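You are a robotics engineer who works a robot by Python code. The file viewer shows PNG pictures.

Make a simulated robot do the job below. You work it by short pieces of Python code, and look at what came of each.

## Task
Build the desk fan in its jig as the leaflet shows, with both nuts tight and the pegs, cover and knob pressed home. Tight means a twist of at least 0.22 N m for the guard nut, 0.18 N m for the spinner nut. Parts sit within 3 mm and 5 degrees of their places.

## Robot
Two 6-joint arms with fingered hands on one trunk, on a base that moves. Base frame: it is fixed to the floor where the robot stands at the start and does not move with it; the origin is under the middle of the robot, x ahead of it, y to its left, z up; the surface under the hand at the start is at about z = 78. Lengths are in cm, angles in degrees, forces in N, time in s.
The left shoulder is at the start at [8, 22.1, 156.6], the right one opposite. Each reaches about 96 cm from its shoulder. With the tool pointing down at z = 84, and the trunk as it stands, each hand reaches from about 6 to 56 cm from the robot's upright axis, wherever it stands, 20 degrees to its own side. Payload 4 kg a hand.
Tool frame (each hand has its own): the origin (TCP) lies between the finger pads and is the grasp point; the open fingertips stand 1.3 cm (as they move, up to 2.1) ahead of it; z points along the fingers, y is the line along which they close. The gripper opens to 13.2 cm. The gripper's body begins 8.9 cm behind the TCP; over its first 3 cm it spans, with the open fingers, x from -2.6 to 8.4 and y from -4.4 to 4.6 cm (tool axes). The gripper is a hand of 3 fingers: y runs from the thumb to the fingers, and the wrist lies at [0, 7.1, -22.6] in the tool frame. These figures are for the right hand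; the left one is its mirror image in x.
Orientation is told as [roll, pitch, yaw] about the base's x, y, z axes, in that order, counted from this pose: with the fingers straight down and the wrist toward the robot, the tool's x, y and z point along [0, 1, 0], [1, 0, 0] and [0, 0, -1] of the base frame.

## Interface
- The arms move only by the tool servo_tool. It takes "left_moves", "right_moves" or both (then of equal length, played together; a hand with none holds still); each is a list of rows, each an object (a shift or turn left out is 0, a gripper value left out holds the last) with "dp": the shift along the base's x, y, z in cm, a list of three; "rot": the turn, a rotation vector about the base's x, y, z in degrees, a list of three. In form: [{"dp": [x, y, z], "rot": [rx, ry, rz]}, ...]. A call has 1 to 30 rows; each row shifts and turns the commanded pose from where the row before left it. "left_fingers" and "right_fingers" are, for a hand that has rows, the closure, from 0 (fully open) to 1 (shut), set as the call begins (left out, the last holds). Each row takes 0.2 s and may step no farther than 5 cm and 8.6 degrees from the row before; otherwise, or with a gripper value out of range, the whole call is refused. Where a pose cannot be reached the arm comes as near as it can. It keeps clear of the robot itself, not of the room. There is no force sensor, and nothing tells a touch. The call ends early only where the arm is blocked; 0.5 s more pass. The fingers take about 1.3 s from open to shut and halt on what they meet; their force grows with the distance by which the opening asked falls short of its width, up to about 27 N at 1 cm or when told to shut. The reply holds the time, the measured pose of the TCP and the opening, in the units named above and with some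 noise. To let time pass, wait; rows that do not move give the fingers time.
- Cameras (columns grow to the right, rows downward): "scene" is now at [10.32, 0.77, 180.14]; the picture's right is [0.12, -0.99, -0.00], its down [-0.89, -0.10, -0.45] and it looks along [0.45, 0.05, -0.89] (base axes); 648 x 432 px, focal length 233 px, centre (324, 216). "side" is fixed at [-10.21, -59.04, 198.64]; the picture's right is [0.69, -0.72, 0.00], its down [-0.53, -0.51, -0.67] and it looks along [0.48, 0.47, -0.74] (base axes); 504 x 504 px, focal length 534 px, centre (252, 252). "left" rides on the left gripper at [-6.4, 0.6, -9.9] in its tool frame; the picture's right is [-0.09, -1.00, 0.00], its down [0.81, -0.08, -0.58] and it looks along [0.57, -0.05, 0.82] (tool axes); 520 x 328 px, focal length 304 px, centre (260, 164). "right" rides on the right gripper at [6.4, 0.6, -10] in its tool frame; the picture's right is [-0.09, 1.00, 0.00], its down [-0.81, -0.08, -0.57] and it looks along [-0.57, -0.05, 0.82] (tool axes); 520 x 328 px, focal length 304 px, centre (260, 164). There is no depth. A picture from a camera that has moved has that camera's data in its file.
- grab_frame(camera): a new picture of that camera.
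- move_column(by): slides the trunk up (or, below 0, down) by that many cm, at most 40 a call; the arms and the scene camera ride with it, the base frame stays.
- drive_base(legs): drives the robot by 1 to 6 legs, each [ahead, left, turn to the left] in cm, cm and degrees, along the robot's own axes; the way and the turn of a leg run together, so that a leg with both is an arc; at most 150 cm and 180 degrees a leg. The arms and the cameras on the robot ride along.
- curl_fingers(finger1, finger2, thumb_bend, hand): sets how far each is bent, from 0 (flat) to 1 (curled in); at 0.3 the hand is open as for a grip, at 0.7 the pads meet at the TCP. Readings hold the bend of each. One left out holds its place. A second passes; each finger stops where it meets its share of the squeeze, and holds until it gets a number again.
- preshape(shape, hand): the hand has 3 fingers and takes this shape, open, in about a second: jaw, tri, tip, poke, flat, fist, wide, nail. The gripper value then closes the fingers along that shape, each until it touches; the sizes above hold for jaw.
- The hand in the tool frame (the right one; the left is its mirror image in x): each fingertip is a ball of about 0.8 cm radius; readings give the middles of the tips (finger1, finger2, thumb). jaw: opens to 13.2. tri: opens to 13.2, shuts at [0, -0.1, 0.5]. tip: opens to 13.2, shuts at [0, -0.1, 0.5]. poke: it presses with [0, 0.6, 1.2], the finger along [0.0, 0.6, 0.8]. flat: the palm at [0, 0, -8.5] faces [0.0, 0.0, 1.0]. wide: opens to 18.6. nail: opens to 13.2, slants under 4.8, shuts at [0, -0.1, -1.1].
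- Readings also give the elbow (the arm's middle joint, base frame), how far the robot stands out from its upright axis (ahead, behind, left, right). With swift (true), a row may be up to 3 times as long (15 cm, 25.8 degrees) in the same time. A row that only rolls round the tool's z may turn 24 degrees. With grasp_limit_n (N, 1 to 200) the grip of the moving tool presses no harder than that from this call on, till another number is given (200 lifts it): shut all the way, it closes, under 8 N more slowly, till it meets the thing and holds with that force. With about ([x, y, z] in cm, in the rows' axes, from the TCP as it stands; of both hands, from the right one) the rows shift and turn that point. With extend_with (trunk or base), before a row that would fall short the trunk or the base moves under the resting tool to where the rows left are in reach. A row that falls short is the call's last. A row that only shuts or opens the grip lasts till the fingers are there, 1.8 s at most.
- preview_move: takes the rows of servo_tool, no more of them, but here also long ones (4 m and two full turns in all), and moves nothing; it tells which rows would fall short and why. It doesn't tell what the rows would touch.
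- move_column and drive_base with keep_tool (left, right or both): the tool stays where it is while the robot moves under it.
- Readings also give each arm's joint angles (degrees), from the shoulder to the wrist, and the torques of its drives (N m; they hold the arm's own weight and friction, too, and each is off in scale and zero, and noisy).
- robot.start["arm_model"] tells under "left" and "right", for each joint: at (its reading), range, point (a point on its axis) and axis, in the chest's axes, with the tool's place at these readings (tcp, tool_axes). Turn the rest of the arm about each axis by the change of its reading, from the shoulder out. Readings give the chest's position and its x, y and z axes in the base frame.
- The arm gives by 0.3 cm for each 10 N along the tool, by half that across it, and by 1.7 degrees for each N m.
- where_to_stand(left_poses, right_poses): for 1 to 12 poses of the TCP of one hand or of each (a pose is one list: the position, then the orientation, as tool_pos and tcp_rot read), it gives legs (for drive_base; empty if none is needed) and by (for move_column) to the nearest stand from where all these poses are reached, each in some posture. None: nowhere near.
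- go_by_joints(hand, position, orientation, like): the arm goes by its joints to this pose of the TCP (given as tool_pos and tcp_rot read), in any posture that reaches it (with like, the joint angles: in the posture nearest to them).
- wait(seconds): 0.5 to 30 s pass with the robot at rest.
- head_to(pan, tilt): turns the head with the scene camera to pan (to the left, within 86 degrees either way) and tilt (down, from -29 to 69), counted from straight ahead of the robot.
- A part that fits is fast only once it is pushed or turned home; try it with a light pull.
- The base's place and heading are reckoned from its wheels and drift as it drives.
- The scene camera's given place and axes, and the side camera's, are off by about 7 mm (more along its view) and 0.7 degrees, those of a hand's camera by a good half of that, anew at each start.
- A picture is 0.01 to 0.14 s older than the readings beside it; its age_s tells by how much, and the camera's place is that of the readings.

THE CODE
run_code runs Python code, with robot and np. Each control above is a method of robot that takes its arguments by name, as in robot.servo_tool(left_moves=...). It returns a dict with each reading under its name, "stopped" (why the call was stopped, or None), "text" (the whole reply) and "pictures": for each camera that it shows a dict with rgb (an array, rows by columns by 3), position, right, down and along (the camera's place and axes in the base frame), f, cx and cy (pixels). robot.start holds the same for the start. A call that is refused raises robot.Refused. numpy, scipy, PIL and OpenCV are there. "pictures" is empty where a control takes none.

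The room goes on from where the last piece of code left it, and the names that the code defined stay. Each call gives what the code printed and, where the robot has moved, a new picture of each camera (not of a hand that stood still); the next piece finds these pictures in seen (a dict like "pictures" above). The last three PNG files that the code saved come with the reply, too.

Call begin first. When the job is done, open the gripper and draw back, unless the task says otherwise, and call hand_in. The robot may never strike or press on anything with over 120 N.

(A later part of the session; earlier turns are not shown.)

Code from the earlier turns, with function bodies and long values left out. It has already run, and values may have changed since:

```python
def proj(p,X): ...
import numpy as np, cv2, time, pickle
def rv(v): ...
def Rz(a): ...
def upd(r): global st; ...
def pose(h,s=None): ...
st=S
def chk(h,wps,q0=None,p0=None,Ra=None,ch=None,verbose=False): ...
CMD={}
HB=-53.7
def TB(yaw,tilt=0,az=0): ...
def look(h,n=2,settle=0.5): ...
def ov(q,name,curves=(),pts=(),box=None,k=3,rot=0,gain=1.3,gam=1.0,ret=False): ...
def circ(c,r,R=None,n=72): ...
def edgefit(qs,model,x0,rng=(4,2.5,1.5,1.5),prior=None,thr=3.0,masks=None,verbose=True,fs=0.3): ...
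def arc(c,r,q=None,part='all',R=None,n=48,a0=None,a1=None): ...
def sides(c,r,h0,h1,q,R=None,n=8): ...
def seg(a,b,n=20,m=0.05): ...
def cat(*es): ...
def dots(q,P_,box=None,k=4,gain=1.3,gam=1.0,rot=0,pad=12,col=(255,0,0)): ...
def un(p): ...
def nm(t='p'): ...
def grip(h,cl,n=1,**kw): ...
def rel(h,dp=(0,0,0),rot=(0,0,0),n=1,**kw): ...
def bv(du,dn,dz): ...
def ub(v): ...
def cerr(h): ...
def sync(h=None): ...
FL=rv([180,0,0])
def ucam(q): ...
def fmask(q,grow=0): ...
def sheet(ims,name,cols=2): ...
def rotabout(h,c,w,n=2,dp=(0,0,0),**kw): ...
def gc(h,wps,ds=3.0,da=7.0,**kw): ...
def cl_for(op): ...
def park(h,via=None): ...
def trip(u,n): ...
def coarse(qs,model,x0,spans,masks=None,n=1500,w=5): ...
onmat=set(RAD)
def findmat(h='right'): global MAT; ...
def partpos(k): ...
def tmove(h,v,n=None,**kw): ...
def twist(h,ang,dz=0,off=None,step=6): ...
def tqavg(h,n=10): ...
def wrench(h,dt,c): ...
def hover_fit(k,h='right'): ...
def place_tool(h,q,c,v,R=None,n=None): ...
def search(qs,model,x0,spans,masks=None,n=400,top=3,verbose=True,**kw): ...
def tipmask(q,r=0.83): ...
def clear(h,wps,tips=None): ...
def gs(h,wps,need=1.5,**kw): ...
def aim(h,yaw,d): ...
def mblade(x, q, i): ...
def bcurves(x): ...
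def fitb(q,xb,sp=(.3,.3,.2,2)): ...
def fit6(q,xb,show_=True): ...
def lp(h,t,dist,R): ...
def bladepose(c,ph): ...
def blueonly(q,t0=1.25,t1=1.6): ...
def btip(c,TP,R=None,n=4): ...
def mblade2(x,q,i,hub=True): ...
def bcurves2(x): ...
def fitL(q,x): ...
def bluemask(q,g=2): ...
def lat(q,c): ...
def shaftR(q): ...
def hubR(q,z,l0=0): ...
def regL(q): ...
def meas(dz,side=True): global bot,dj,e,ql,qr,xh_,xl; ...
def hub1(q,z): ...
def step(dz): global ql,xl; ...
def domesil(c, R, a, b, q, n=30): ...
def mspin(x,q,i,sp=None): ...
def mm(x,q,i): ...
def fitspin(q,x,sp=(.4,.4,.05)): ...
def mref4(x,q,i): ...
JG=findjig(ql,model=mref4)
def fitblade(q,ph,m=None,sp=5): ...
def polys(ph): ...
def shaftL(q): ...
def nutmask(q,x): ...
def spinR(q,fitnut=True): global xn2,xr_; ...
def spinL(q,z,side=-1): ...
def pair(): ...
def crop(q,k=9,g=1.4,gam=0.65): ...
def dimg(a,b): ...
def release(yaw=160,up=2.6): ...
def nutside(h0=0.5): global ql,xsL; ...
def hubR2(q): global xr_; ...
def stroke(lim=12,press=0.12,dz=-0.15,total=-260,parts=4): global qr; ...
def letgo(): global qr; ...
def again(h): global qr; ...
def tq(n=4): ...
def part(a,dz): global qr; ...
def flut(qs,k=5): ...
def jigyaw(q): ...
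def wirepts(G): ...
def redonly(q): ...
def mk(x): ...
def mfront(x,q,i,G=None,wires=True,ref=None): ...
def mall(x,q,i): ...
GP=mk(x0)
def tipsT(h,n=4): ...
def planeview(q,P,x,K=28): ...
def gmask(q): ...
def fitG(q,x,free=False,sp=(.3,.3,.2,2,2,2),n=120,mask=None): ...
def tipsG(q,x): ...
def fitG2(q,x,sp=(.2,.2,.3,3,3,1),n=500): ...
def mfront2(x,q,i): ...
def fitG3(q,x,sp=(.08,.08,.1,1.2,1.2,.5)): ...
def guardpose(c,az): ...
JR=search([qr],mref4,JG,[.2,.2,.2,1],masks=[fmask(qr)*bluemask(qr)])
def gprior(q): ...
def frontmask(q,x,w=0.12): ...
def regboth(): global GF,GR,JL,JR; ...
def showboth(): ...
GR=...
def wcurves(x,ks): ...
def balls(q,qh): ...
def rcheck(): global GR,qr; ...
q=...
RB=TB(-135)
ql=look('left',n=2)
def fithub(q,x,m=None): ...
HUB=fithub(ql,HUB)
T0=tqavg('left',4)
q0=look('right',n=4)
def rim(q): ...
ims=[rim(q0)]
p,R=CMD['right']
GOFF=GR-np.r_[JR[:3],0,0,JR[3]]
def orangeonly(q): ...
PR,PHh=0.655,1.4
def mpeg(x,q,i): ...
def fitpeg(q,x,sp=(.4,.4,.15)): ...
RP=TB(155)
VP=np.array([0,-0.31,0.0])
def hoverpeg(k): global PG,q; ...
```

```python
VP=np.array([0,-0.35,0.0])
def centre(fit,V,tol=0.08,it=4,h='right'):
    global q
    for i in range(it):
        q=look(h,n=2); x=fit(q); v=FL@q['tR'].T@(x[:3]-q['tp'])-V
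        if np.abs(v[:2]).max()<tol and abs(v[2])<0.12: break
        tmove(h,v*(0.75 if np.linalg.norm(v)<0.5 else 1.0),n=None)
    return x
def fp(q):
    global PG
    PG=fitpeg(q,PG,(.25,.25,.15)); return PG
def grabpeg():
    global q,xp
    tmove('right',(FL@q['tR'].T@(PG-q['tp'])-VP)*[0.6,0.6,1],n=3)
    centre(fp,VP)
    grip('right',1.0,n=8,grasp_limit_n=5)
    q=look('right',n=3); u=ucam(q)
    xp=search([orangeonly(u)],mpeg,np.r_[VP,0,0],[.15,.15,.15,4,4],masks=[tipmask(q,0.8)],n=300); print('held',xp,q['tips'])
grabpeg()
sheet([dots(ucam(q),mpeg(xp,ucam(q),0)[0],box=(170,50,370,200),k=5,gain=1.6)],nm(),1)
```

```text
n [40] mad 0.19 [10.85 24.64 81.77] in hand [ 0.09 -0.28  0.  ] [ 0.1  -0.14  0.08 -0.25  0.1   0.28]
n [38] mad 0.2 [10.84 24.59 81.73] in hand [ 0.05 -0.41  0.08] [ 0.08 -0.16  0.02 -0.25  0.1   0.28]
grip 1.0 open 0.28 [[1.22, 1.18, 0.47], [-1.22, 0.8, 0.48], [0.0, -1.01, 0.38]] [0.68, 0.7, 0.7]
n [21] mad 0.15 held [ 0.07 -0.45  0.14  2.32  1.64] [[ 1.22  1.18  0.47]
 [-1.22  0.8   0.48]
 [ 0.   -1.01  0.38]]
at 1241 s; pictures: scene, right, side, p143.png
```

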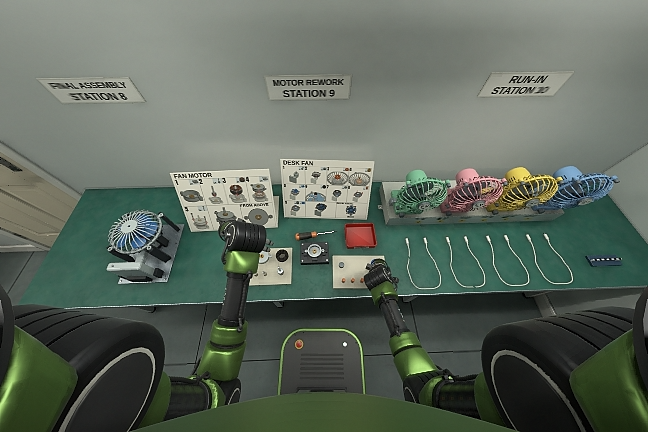

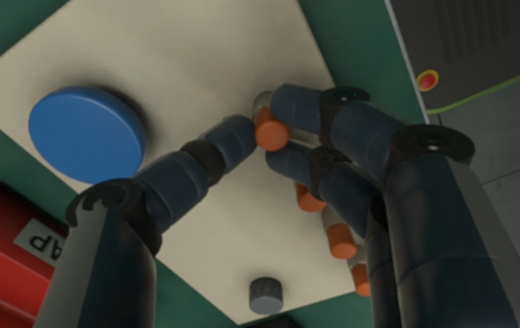

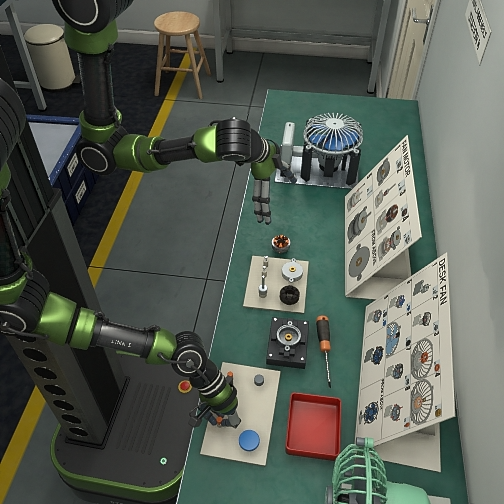

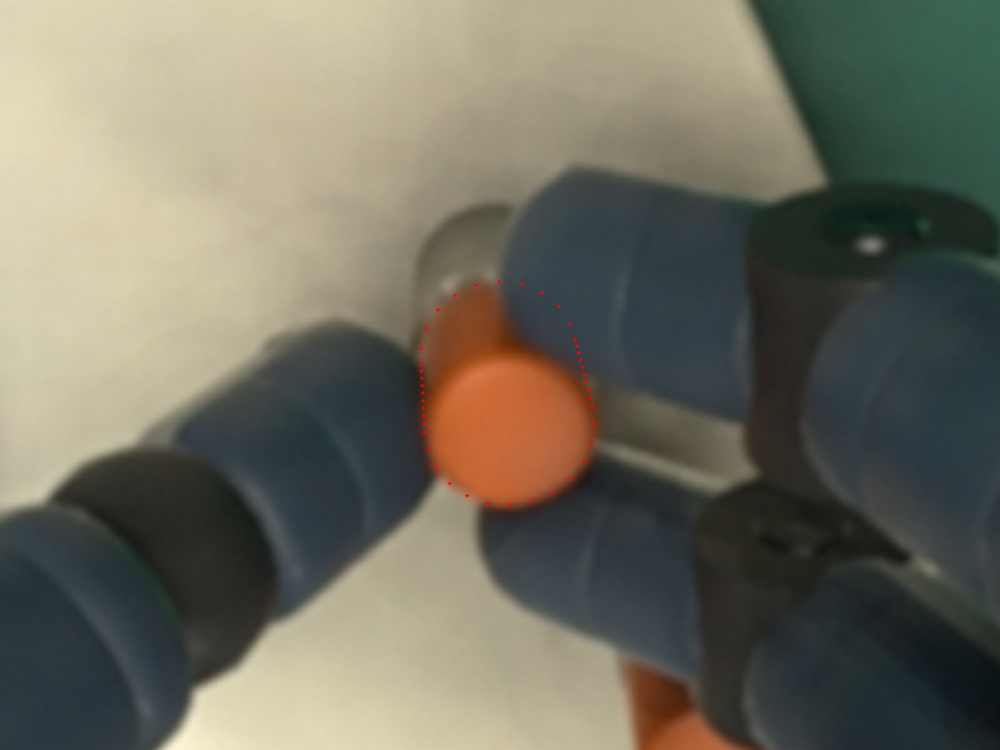

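```python
rel('right',[0,0,1.6],n=6); rel('right',[0,0,1.5],n=2)
def heldpeg():
    global q,xp
    q=look('right',n=3); u=ucam(q)
    xp=search([orangeonly(u)],mpeg,xp,[.1,.1,.1,3,3],masks=[tipmask(q,0.8)],n=200,prior=np.array([.3,.3,.1,3,3])); print('held',xp,q['tips'].tolist())
heldpeg(); sheet([dots(ucam(q),mpeg(xp,ucam(q),0)[0],box=(200,70,340,180),k=6,gain=1.6)],nm(),1)
onmat.discard('peg1')
p,R=CMD['right']; gc('right',[(p+bv(6,3,10),TB(120))],ds=2,da=5)
T_=CMD['right'][0]-[0,0,1.5]
R=aim('left',-122,bv(-1,0.7,0.0)); p=lp('left',T_,22,R); print(un(p),chk('left',[(p,R)]))
```

```text
n [18] mad 0.08 held [ 0.11 -0.45  0.18  0.64  2.66] [[1.22, 1.18, 0.47], [-1.22, 0.8, 0.48], [0.0, -1.01, 0.38]]
[24.96 22.2  92.81] (np.float64(0.0), np.float64(19.9), array([-50., -21.,   0.,  90., -60., -33., -29.]))
at 1246 s; pictures: scene, right, side, p144.png
```

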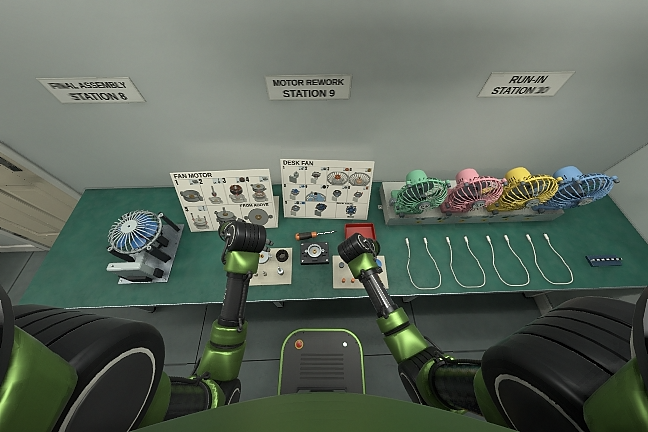

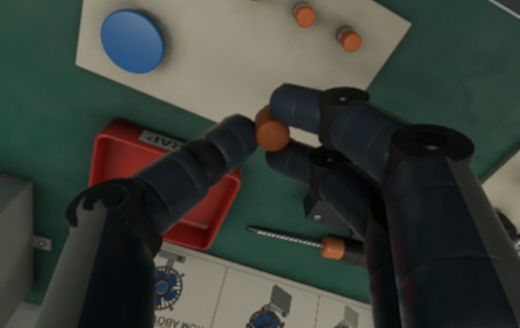

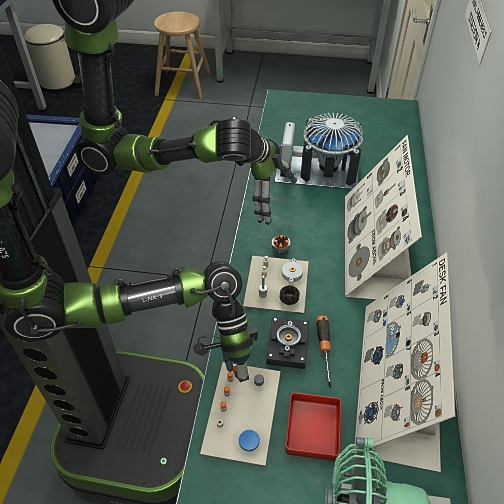

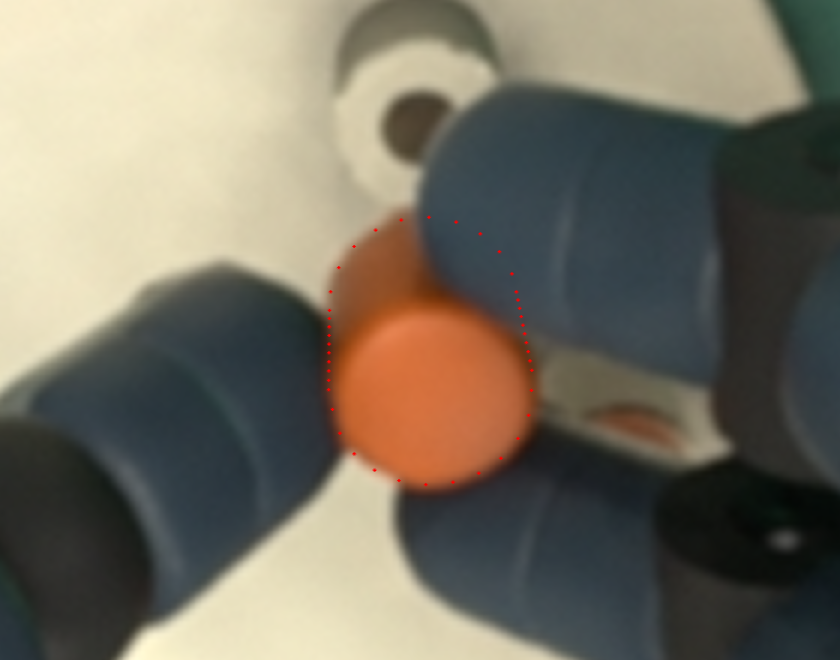

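```python
gc('left',[(p+bv(8,3,6),R),(p,R)])
pq=[]
def sideshot():
    qr=look('right',n=2); ql=look('left',n=4); pq.append((qr,ql))
sideshot()
twist('right',45,off=xp[:2]); sideshot()
twist('right',-90,off=xp[:2]); sideshot()
ims=[]
for qr,ql in pq:
    c=proj(ql,qr['tp']+qr['tR']@FL@(xp[:3]-[0,0,1.3])); ims.append(ov(ql,'',[],box=(c[0]-25,c[1]-28,c[0]+25,c[1]+28),k=10,gain=1.5,gam=0.8,rot=2,ret=True))
sheet(ims,nm(),3)
```

```text
at 1258 s; pictures: scene, right, left, side, p145.png
```

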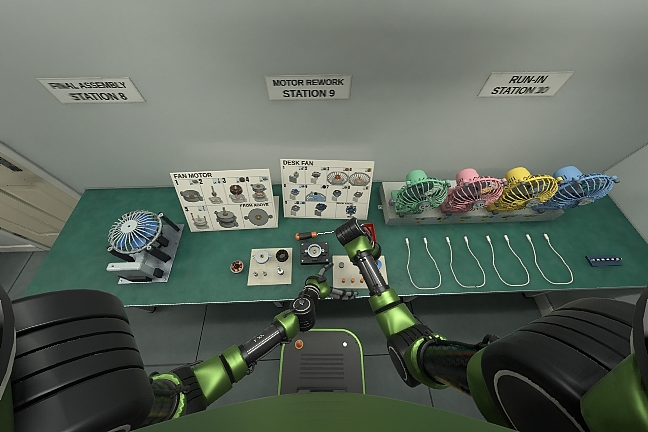

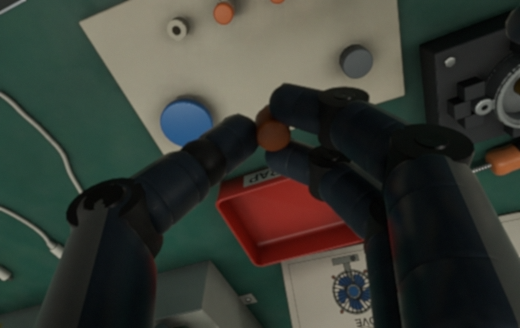

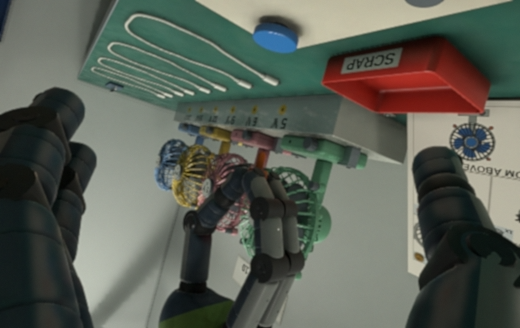

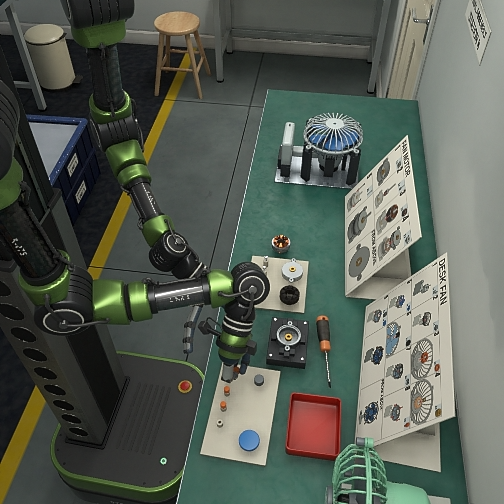

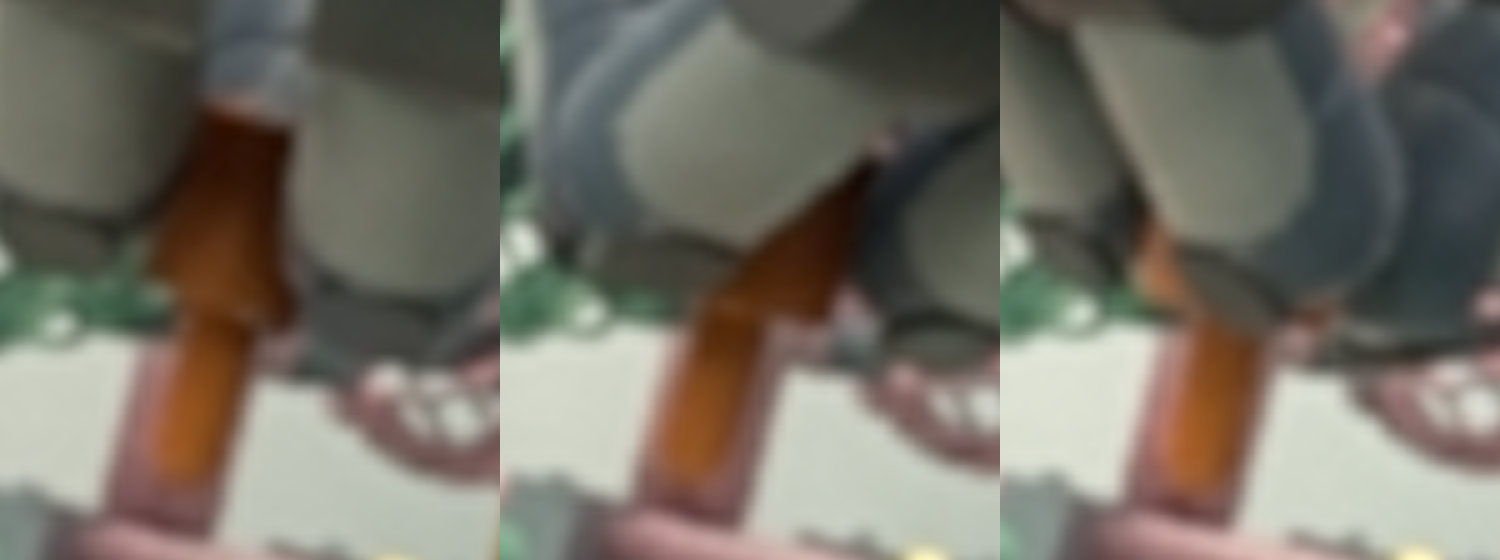

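```python
def orange2(q):
    a=np.asarray(q['rgb']).astype(float); b=np.clip((a[...,0]-a[...,2])/(a.sum(2)+30)*600,0,255)
    q2={k:v for k,v in q.items() if k in('position','right','down','along','f','cx','cy','tp','tR','tips')}
    q2['rgb']=np.repeat(b[...,None],3,2).astype(np.uint8); return q2
def pinside(ql,tip,sp=0.4):
    l,d=lat(ql,tip)
    def m(x,q,i):
        c=tip+l*x[0]+[0,0,x[1]]; R=rv(d*x[2])
        return cat(sides(c,x[3],0.3,1.05,q,R=R,n=10),seg(c-l*0.08,c+l*0.08,n=3))
    x=search([orange2(ql)],m,[0,0,0,0.27],[sp,sp,3,0.02],n=400,rng=(2,1.5,1.5),verbose=False)
    return x,l,d,m(x,ql,0)[0]
ims=[]
for qr,ql in pq:
    Rw=qr['tR']@FL; tip=qr['tp']+Rw@(xp[:3]+rv([xp[3],xp[4],0])@[0,0,-2.65]); x,l,d,P_=pinside(ql,tip)
    ax=rv(d*x[2])[:,2]; print(x,'l in hand',Rw.T@l,'axis lean along l (in hand) %.2f'%np.degrees((ax-Rw[:,2])@l))
    ims.append(dots(ql,P_,k=12,gain=1.5,gam=0.8,rot=2))
sheet(ims,nm(),3)
```

```text
[-0.04 -0.17  0.23  0.23] l in hand [-1.   -0.09 -0.  ] axis lean along l (in hand) -0.06
[-0.05 -0.17  3.66  0.23] l in hand [-0.77  0.63 -0.01] axis lean along l (in hand) -3.18
[-0.12 -0.2  -2.41  0.24] l in hand [-0.64 -0.77  0.  ] axis lean along l (in hand) 2.24
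at 1258 s; pictures: p146.png
```

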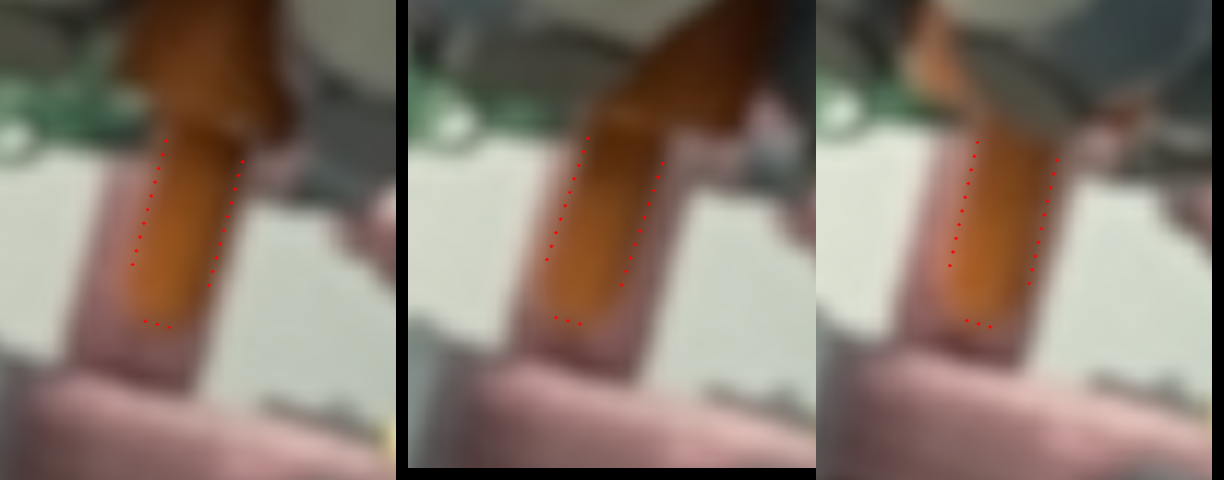

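```python
xp=np.array([0.08,-0.45,0.14,3.5,0.9]); PLEN=2.7
p,R=CMD['left']; gc('left',[(p+bv(12,3,8),R)]); park('left')
gc('right',[(CMD['right'][0]+[0,0,4],TB(105))],ds=2,da=5); park('right')
GJ=np.r_[GR[:2],92.2,0,0,GR[5]]
def findguard(q,sp=1.5):
    global GJ,JG
    ref=GJ.copy(); rq=redonly(q); m=fmask(q)
    mod=lambda x,q,i:mfront([x[0],x[1],x[2],0,0,x[3]],q,i,wires=False)
    x=coarse([rq],mod,np.r_[ref[:3],ref[5]],[sp,sp,0,1.5],masks=[m]) if sp>0.5 else np.r_[ref[:3],ref[5]]
    ref=np.r_[x[:3],0,0,x[3]]
    mod=lambda x,q,i:cat(mfront([x[0],x[1],x[2],0,0,x[3]],q,i,ref=ref),mfront2([x[0],x[1],x[2],0,0,x[3]],q,i))
    x=search([rq],mod,x,[.3,.3,.25,1],masks=[m],n=300,rng=(3,2,1.5))
    GJ=np.r_[x[:3],0,0,x[3]]; JG=np.r_[x[:2],88.75,x[3]+135]; print('guard',un(x[:3]),x[3])
    return GJ
def lugpos(a,x=None):
    """a: bench azimuth of the lug (45,135,225,315); centre of the hole in the lug's top"""
    x=GJ if x is None else x; az=HB+a; az=x[5]+90*np.round((az-x[5])/90)
    return x[:3]+Rz(az)@[10.95,0,0.25]
def tojig():
    global ql
    trip(108,-11)
    R=aim('left',-130,bv(-0.6,0.8,-1.1)); gc('left',[(lp('left',np.r_[JG[:2],93],32,R),R)])
    ql=look('left',n=3); findguard(ql)
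tojig()
sheet([dots(ql,mfront(GJ,ql,0,ref=GJ)[0],k=4,gain=1.2)],nm(),1)
print([un(lugpos(a)) for a in (45,135,225,315)])
for a,y in [(315,28),(315,-118),(45,118),(45,-28),(225,152),(135,62)]:
    L_=lugpos(a); print(a,y,chk('right',[(L_+[0,0,10],TB(105))]+[(L_+[0,0,z],TB(yy)) for z,yy in zip((6,5,5,5),np.linspace(105,y,4))]+[(L_+[0,0,1.5],TB(y))]))
```

```text
base u,n [110.45 -11.89] -53.5
n [854] mad 0.21 guard [109.74  42.96  92.04] -7.583160880537735
[array([117.63,  50.55,  92.29]), array([117.33,  35.06,  92.29]), array([101.84,  35.37,  92.29]), array([102.15,  50.85,  92.29])]
315 28 (np.float64(2.52), np.float64(10.1), array([-15.,  50.,   0.,  12.,  -8., -95., -11.]))
315 -118 (np.float64(4.71), np.float64(0.0), array([ -7.,  52.,   0.,   2.,  48., -48.,  95.]))
45 118 (np.float64(2.11), np.float64(10.1), array([-34.,  49.,   0.,  12., -42., -68., -64.]))
45 -28 (np.float64(4.29), np.float64(10.1), array([-23.,  50.,   0.,  12.,  30., -80.,  41.]))
225 152 (np.float64(0.0), np.float64(7.4), array([ -27.,   -1.,    0.,   90.,  -35.,  -68., -117.]))
135 62 (np.float64(1.9), np.float64(0.0), array([ -40.,   32.,    0.,   43.,  -15., -113.,  -23.]))
at 1272 s; pictures: scene, right, left, side, p147.png
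```

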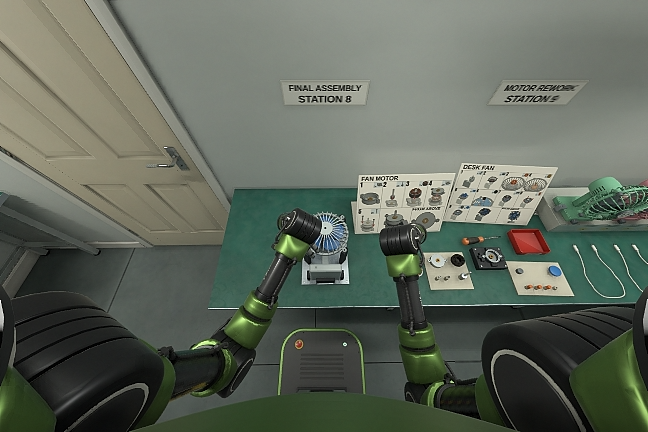

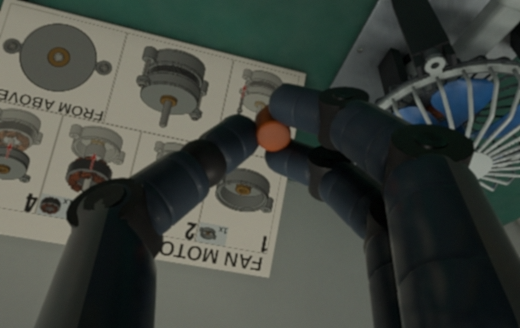

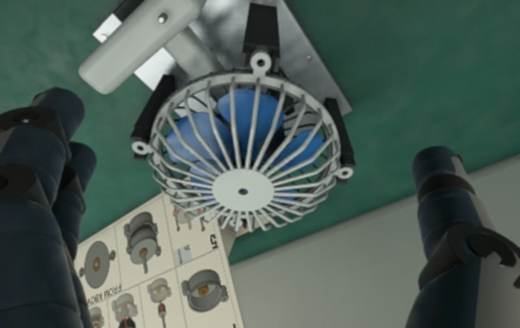

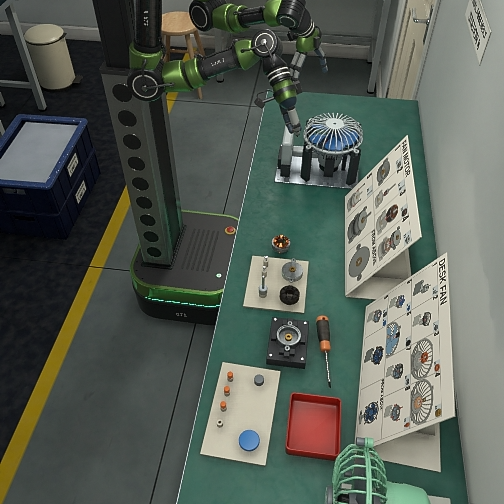

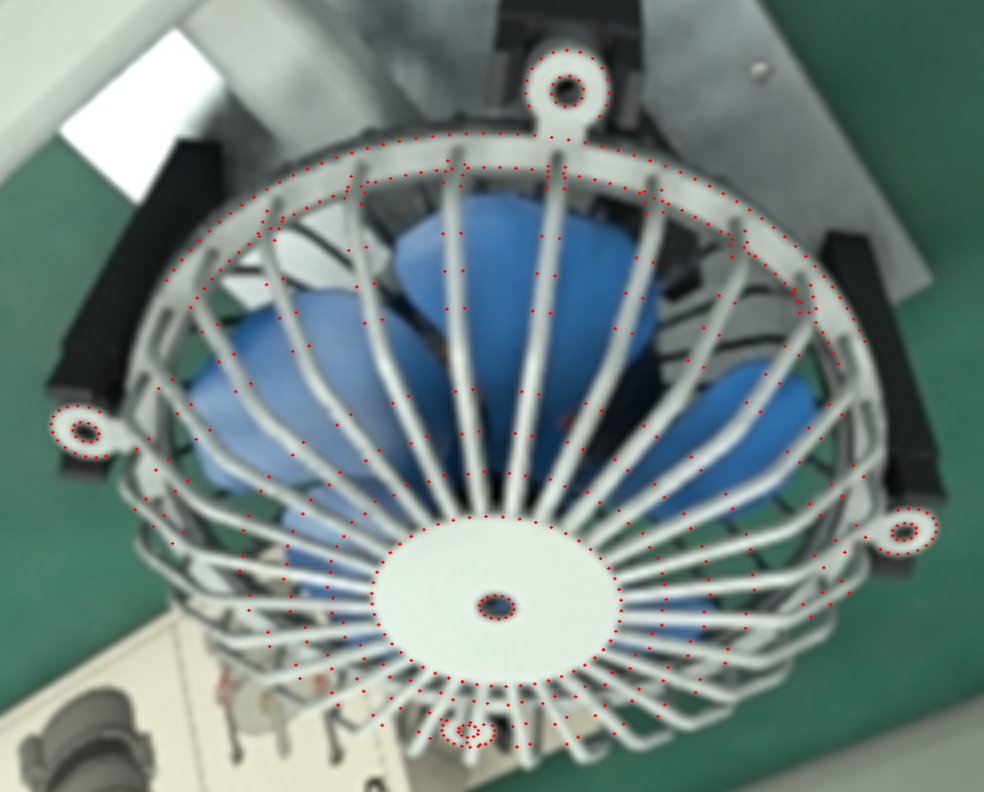

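```python
def pegpose(tip,yaw):
    Rw=TB(yaw)@FL@rv([xp[3],xp[4],0]).T
    tiph=xp[:3]+rv([xp[3],xp[4],0])@[0,0,-PLEN]
    return np.asarray(tip)-Rw@tiph,Rw@FL
LA,LY=225,152; L_=lugpos(LA)
best=None
for yaw,d,dist in [(-118,bv(-0.6,0.85,-0.22),25),(-122,bv(-0.7,0.8,-0.22),26),(-115,bv(-0.5,0.9,-0.25),25)]:
    R=aim('left',yaw,d); p=lp('left',L_+[0,0,1],dist,R); wp=[(p+[0,0,7],R),(p,R)]
    c_=chk('left',wp); cl_=clear('left',wp); print(un(p),c_,cl_)
    if best is None and c_[0]<0.05 and cl_>1.5: best=wp
gs('left',best,need=1.5)
p,R=pegpose(L_+[0,0,1.5],LY)
gc('right',[(p+[0,0,9],TB(125)),(p+[0,0,4],R),(p,R)],ds=2,da=5)
qr=look('right',n=3); ql=look('left',n=4)
c=proj(ql,L_+[0,0,1.2])
sheet([ov(qr,'',[circ(L_,0.86),circ(L_,0.33)],box=(170,20,370,190),k=4,ret=True,gain=1.5),ov(ql,'',[circ(L_,0.86)],box=(c[0]-45,c[1]-38,c[0]+45,c[1]+38),k=8.9,gain=1.4,gam=0.85,rot=2,ret=True)],nm(),2)
```

```text
[109.33  24.74  95.64] (np.float64(0.0), np.float64(24.8), array([-55., -22.,   0., 102., -54., -65., -37.])) 1.1
[111.04  24.83  95.78] (np.float64(0.0), np.float64(25.6), array([-47., -25.,   0., 104., -51., -54., -45.])) 1.2
[108.12  24.07  96.02] (np.float64(0.0), np.float64(23.6), array([-61., -18.,   0., 101., -54., -78., -34.])) 1.7
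at 1279 s; pictures: scene, right, left, side, p148.png
```

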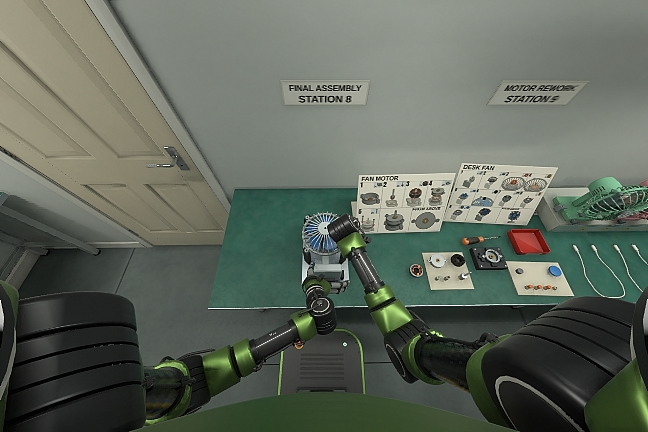

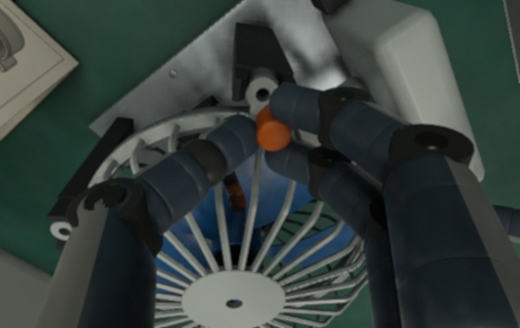

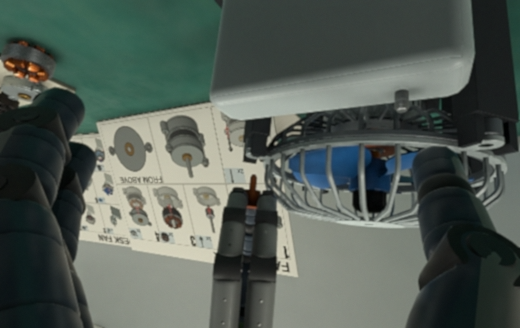

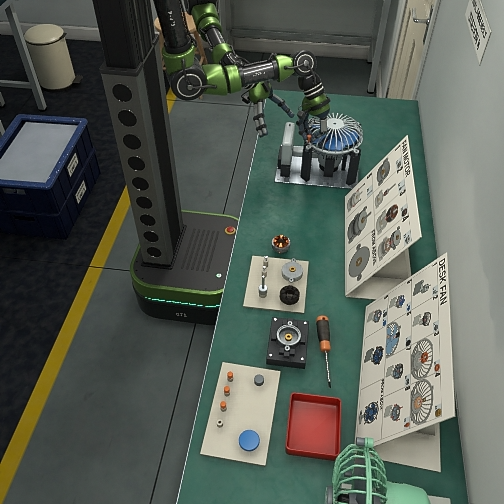

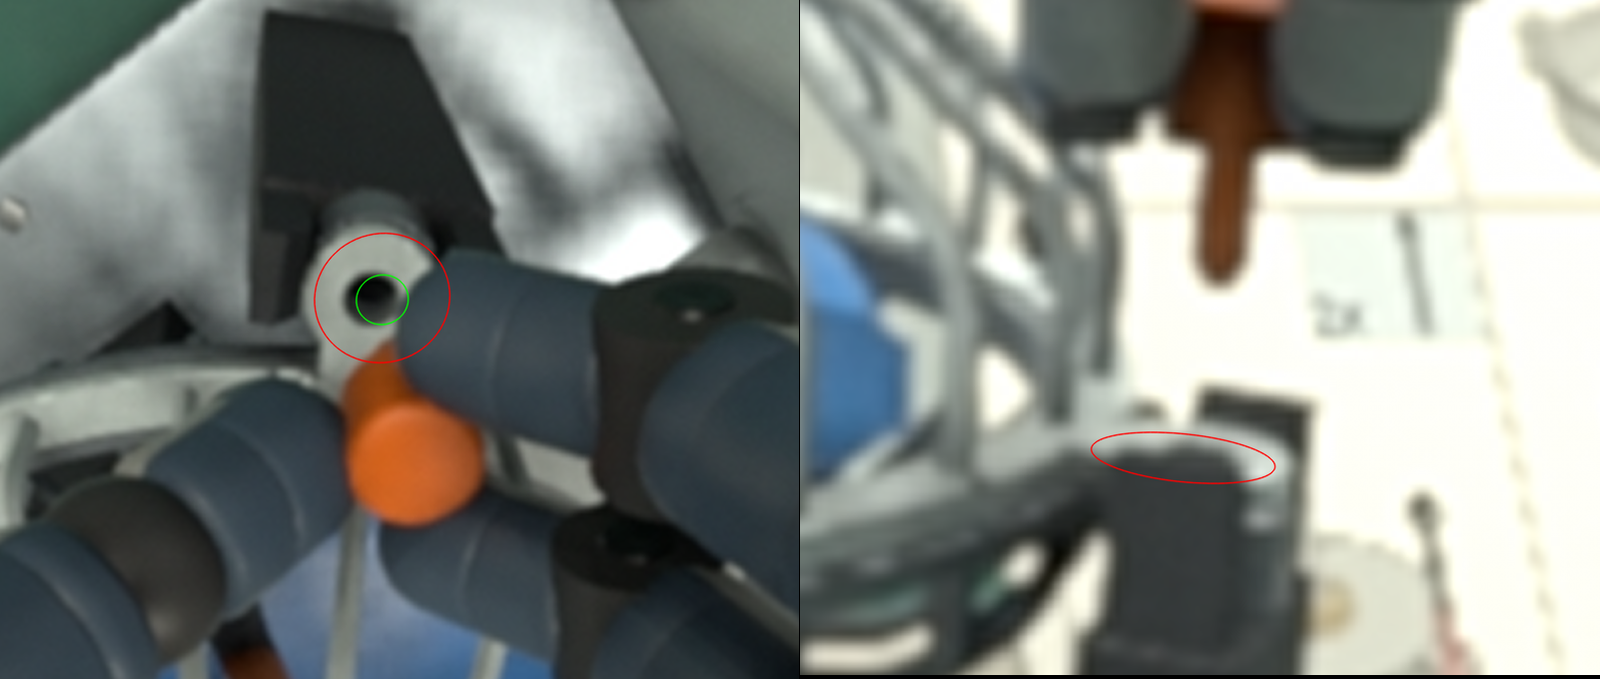

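```python
def pegmask(q):
    m=tipmask(q,0.95); u=ucam(q); R=rv([xp[3],xp[4],0])
    P_=np.vstack([circ(xp[:3],0.75,R),circ(xp[:3]-R[:,2]*1.4,0.75,R),circ(xp[:3]-R[:,2]*PLEN,0.33,R)]); cv2.fillConvexPoly(m,cv2.convexHull(np.int32(np.round(proj(u,P_)))),0); return m
def pegR(q,a,verbose=True):
    global GRr
    m=pegmask(q); rq=redonly(q); ref=GRr.copy()
    def mod(x,q,i):
        y=np.r_[x[:3],0,0,x[3]]; L=lugpos(a,y)
        return cat(mfront(y,q,i,ref=ref),mfront2(y,q,i),arc(L,0.86,n=70),arc(L,0.34,n=40))
    x=search([rq],mod,np.r_[ref[:3],ref[5]],[.25,.25,.25,.6],masks=[m],n=200,rng=(3,2,1.5),verbose=verbose); GRr=np.r_[x[:3],0,0,x[3]]
    L=lugpos(a,GRr)
    try:
        y=edgefit([rq],lambda y,q,i:cat(arc(np.r_[y,L[2]],0.86,n=40),arc(np.r_[y,L[2]],0.34,n=24)),L[:2],masks=[m],rng=(1.5,1.5),verbose=False,prior=np.array([.1,.1]))
    except Exception: y=L[:2]
    Rw=q['tR']@FL; tip=q['tp']+Rw@(xp[:3]+rv([xp[3],xp[4],0])@[0,0,-PLEN]); e=tip-np.r_[y,L[2]]
    print('R: lug',un(L),'local',ub(np.r_[y-L[:2],0]),'tip-hole',ub(e),'cerr',cerr('right')); return e,np.r_[y,L[2]]
def lugL(ql,a):
    ref=GJ.copy(); mod=lambda x,q,i:cat(mfront([x[0],x[1],x[2],0,0,ref[5]],q,i,ref=ref))
    l,d=lat(ql,lugpos(a))
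    x=search([redonly(ql)],lambda x,q,i:mod(ref[:3]+l*x[0]+[0,0,x[1]],q,i),[0,0],[.3,.3],masks=[fmask(ql)],n=300,rng=(2,1.5,1.5)); print('L: guard shift',x)
    return lugpos(a)+l*x[0]+[0,0,x[1]]
def pegL(ql,LL,h):
    x,l,d,P_=pinside(ql,LL+[0,0,h]); print('L: tip-hole lateral %.2f height %.2f lean %.1f r %.2f'%(x[0],h+x[1],x[2],x[3]),'dir',ub(l)); return x,l,P_
GRr=GJ.copy(); e,LR=pegR(qr,LA); LL=lugL(ql,LA); x,lL,P_=pegL(ql,LL,e[2]); print('R along left lat %.2f'%(e@lL))
def pegview():
    c=proj(ql,LL+[0,0,0.9])
    sheet([ov(qr,'',[circ(LR,0.86),circ(LR,0.33)],box=(190,40,350,176),k=5,ret=True,gain=1.5),ov(ql,'',[circ(LL,0.86),np.array([LL,LL+[0,0,2.5]])],box=(c[0]-40,c[1]-34,c[0]+40,c[1]+34),k=10,gain=1.3,gam=0.9,rot=2,ret=True)],nm(),2)
pegview()
```

```text
n [510] mad 0.33 R: lug [101.67  35.44  92.48] local [0.02 0.01 0.  ] tip-hole [ 0.   -0.04  1.6 ] cerr [-0.14  0.01  0.33  0.04  0.14 -0.08]
n [242] mad 0.41 L: guard shift [-0.11  0.07]
L: tip-hole lateral -0.07 height 1.69 lean -1.9 r 0.16 dir [0.87 0.49 0.  ]
R along left lat -0.02
at 1279 s; pictures: p149.png
```

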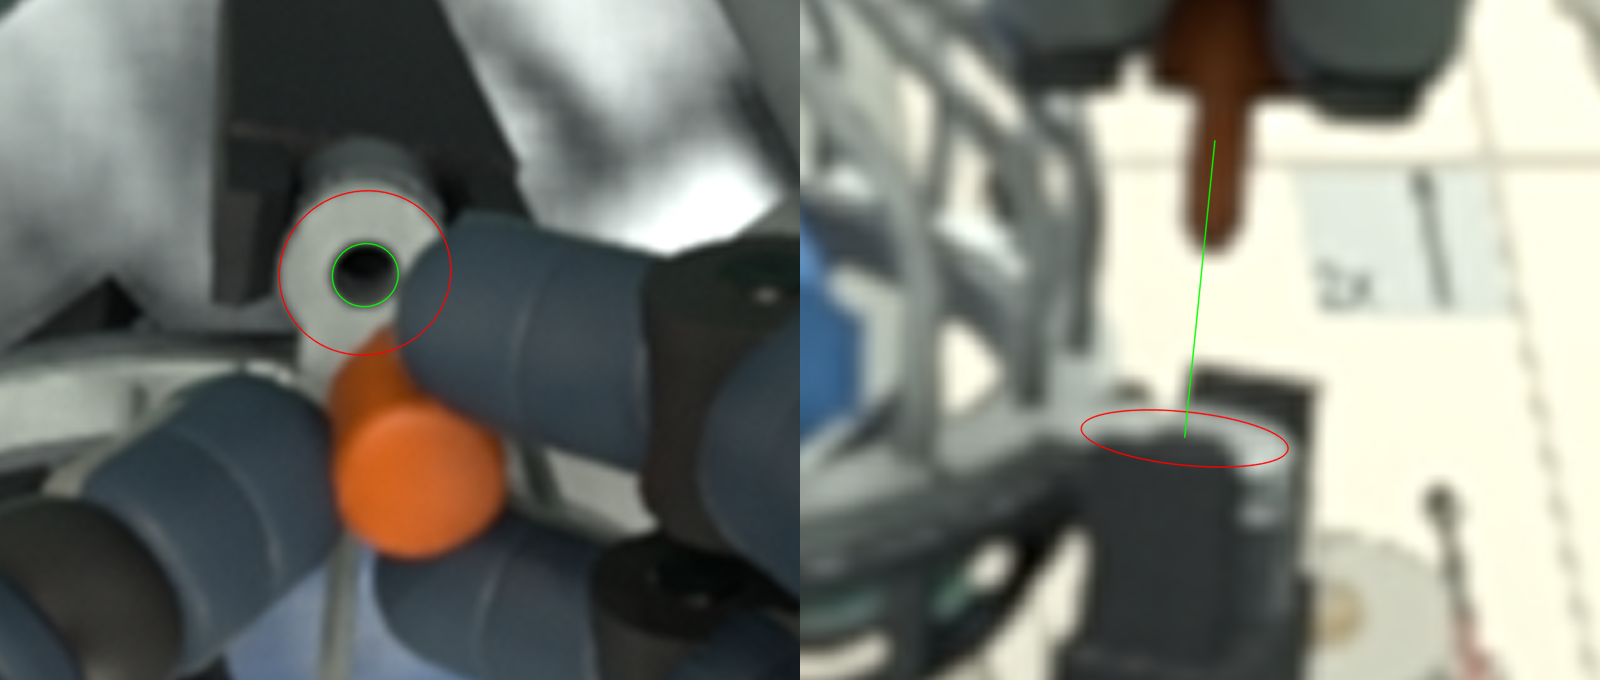

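```python
l,d=lat(ql,LL)
def tipcmd(): p,R=CMD['right']; return p+R@FL@(xp[:3]+rv([xp[3],xp[4],0])@[0,0,-PLEN])
rotabout('right',tipcmd(),d*1.5,n=3,dp=l*0.05+bv(0,0.02,-1.3))
def pegmeas():
    global qr,ql,e,LR,x
    qr=look('right',n=2); ql=look('left',n=3); e,LR=pegR(qr,LA,False); x,lL,P_=pegL(ql,LL,max(e[2],0.0)); print('R along left lat %.2f'%(e@lL))
pegmeas(); pegview()
```

```text
R: lug [101.71  35.38  92.38] local [-0.01 -0.02  0.  ] tip-hole [ 0.06 -0.02  0.26] cerr [-0.1  -0.09  0.14  0.17  0.2  -0.07]
L: tip-hole lateral -0.02 height 0.32 lean 1.5 r 0.15 dir [0.87 0.49 0.  ]
R along left lat 0.04
at 1281 s; pictures: scene, right, side, p150.png
```

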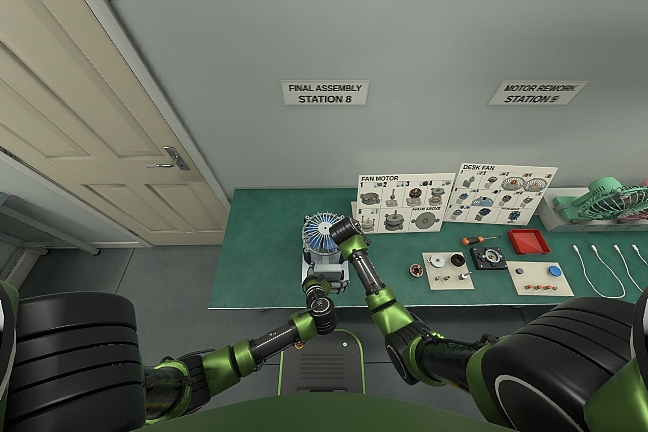

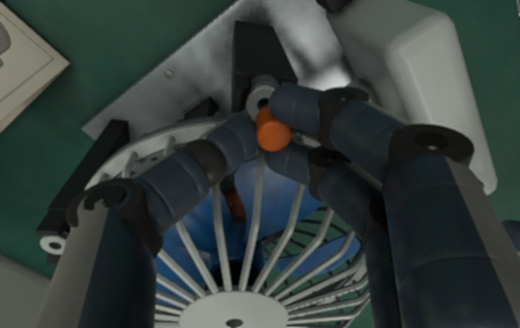

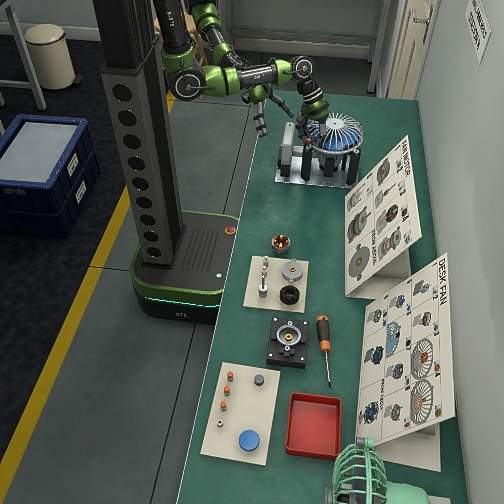

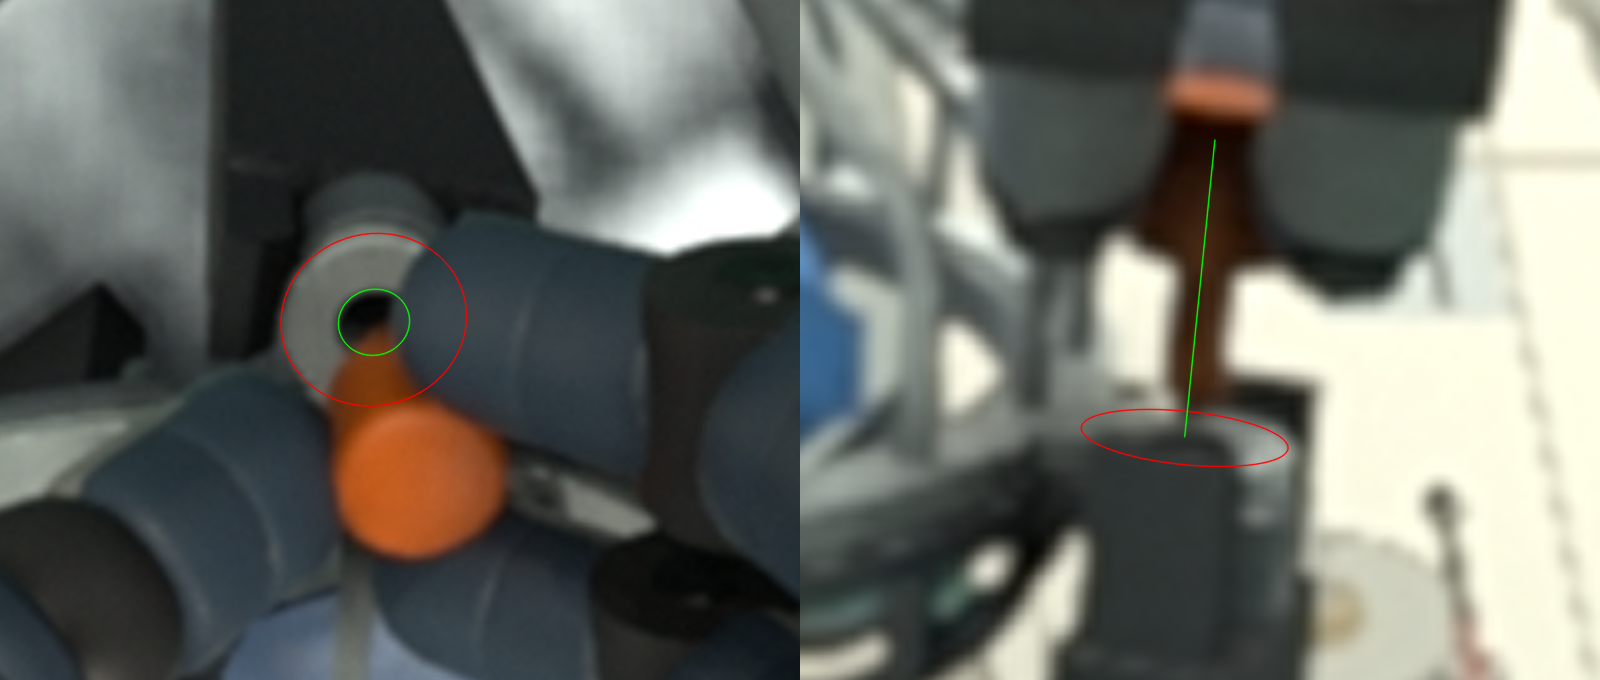

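```python
rotabout('right',tipcmd(),[0,0,10],n=3); pegmeas()
err=e*[1,1,0]; err=err-lL*(err@lL)+lL*0.5*(x[0]+err@lL)
if np.linalg.norm(err)>0.06:
    rel('right',-0.8*err,n=1); pegmeas()
def pegdown(n=4,dz=-0.22):
    global qr,e,LR,xp2
    for i in range(n):
        rel('right',[0,0,dz],n=1); qr=look('right',n=2); e,LR=pegR(qr,LA,False); u=ucam(qr)
        xp2=search([orangeonly(u)],lambda x,q,i:arc(np.r_[x[:2],xp[2]],PR-0.02,q,'far',n=30),xp[:2],[.1,.1],masks=[tipmask(qr,0.8)],n=60,verbose=False); print('   top in hand',xp2)
        if e[2]<-0.62: break
pegdown(); ql=look('left',n=3); pegview()
```

```text
R: lug [101.66  35.36  92.43] local [-0.01 -0.02  0.  ] tip-hole [0.02 0.06 0.22] cerr [-0.11 -0.12  0.14 -0.05 -0.02 -0.26]
L: tip-hole lateral -0.04 height 0.31 lean 0.6 r 0.15 dir [0.87 0.49 0.  ]
R along left lat 0.05
R: lug [101.73  35.43  92.37] local [-0.01 -0.01  0.  ] tip-hole [ 0.03  0.04 -0.03] cerr [-0.15  0.    0.07 -0.05 -0.02 -0.26]
   top in hand [-0.02 -0.52]
R: lug [101.7   35.31  92.46] local [-0.01 -0.01  0.  ] tip-hole [ 0.02  0.06 -0.26] cerr [-0.04 -0.09  0.15 -0.02 -0.11 -0.26]
   top in hand [-0.02 -0.53]
R: lug [101.72  35.45  92.36] local [-0.01 -0.03  0.  ] tip-hole [ 0.11  0.07 -0.36] cerr [-0.02  0.1   0.12 -0.02 -0.11 -0.26]
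   top in hand [-0.05 -0.53]
R: lug [101.78  35.34  92.41] local [-0.02 -0.01  0.  ] tip-hole [ 0.05 -0.01 -0.58] cerr [-0.07 -0.15  0.1  -0.02 -0.11 -0.26]
   top in hand [ 0.24 -0.7 ]
at 1288 s; pictures: scene, right, side, p151.png
```

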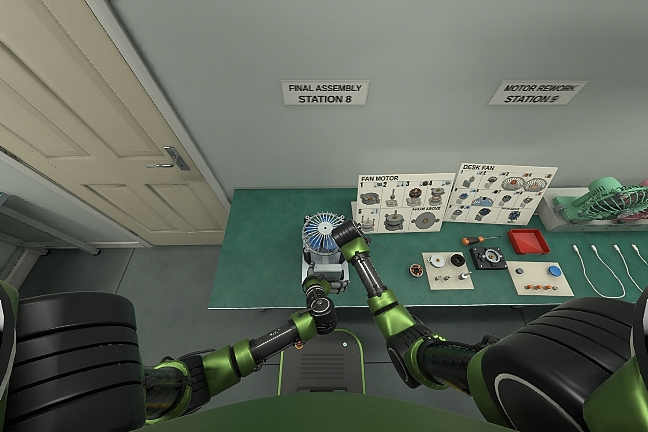

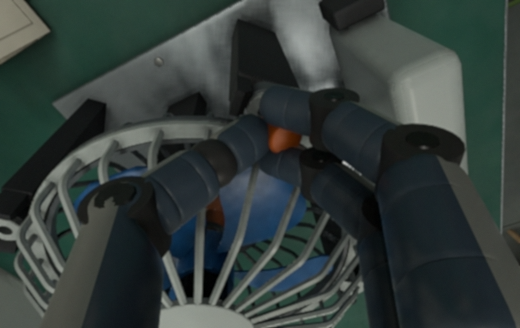

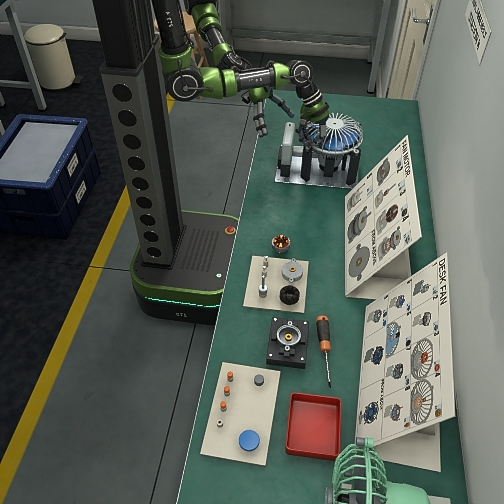

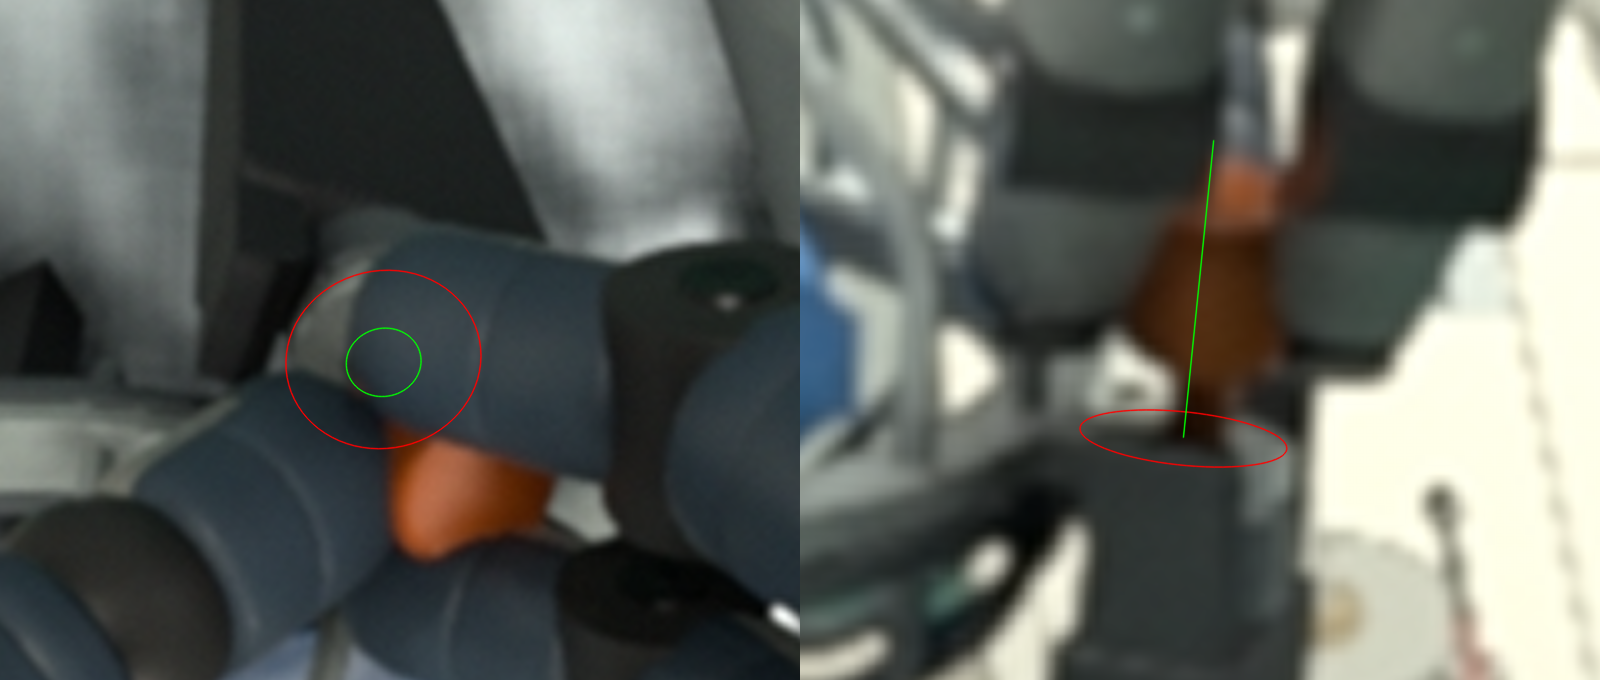

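```python
print(qr['tips'],st['right_opening'],st['right_bend'])
ql=look('left',n=6); c=proj(ql,LL+[0,0,1.0])
a=ov(ql,'',[],box=(c[0]-26,c[1]-26,c[0]+26,c[1]+26),k=15,gain=2.0,gam=0.7,rot=2,ret=True)
b=ov(qr,'',balls(qr,qr),box=(235,80,335,180),k=7.8,gain=2.0,gam=0.8,ret=True)
sheet([a,b],nm(),2)
```

```text
[[ 1.18  0.78  0.37]
 [-1.17  0.46  0.37]
 [-0.02 -0.53  0.22]] 0.0 [0.7, 0.72, 0.71]
at 1289 s; pictures: scene, side, p152.png
```

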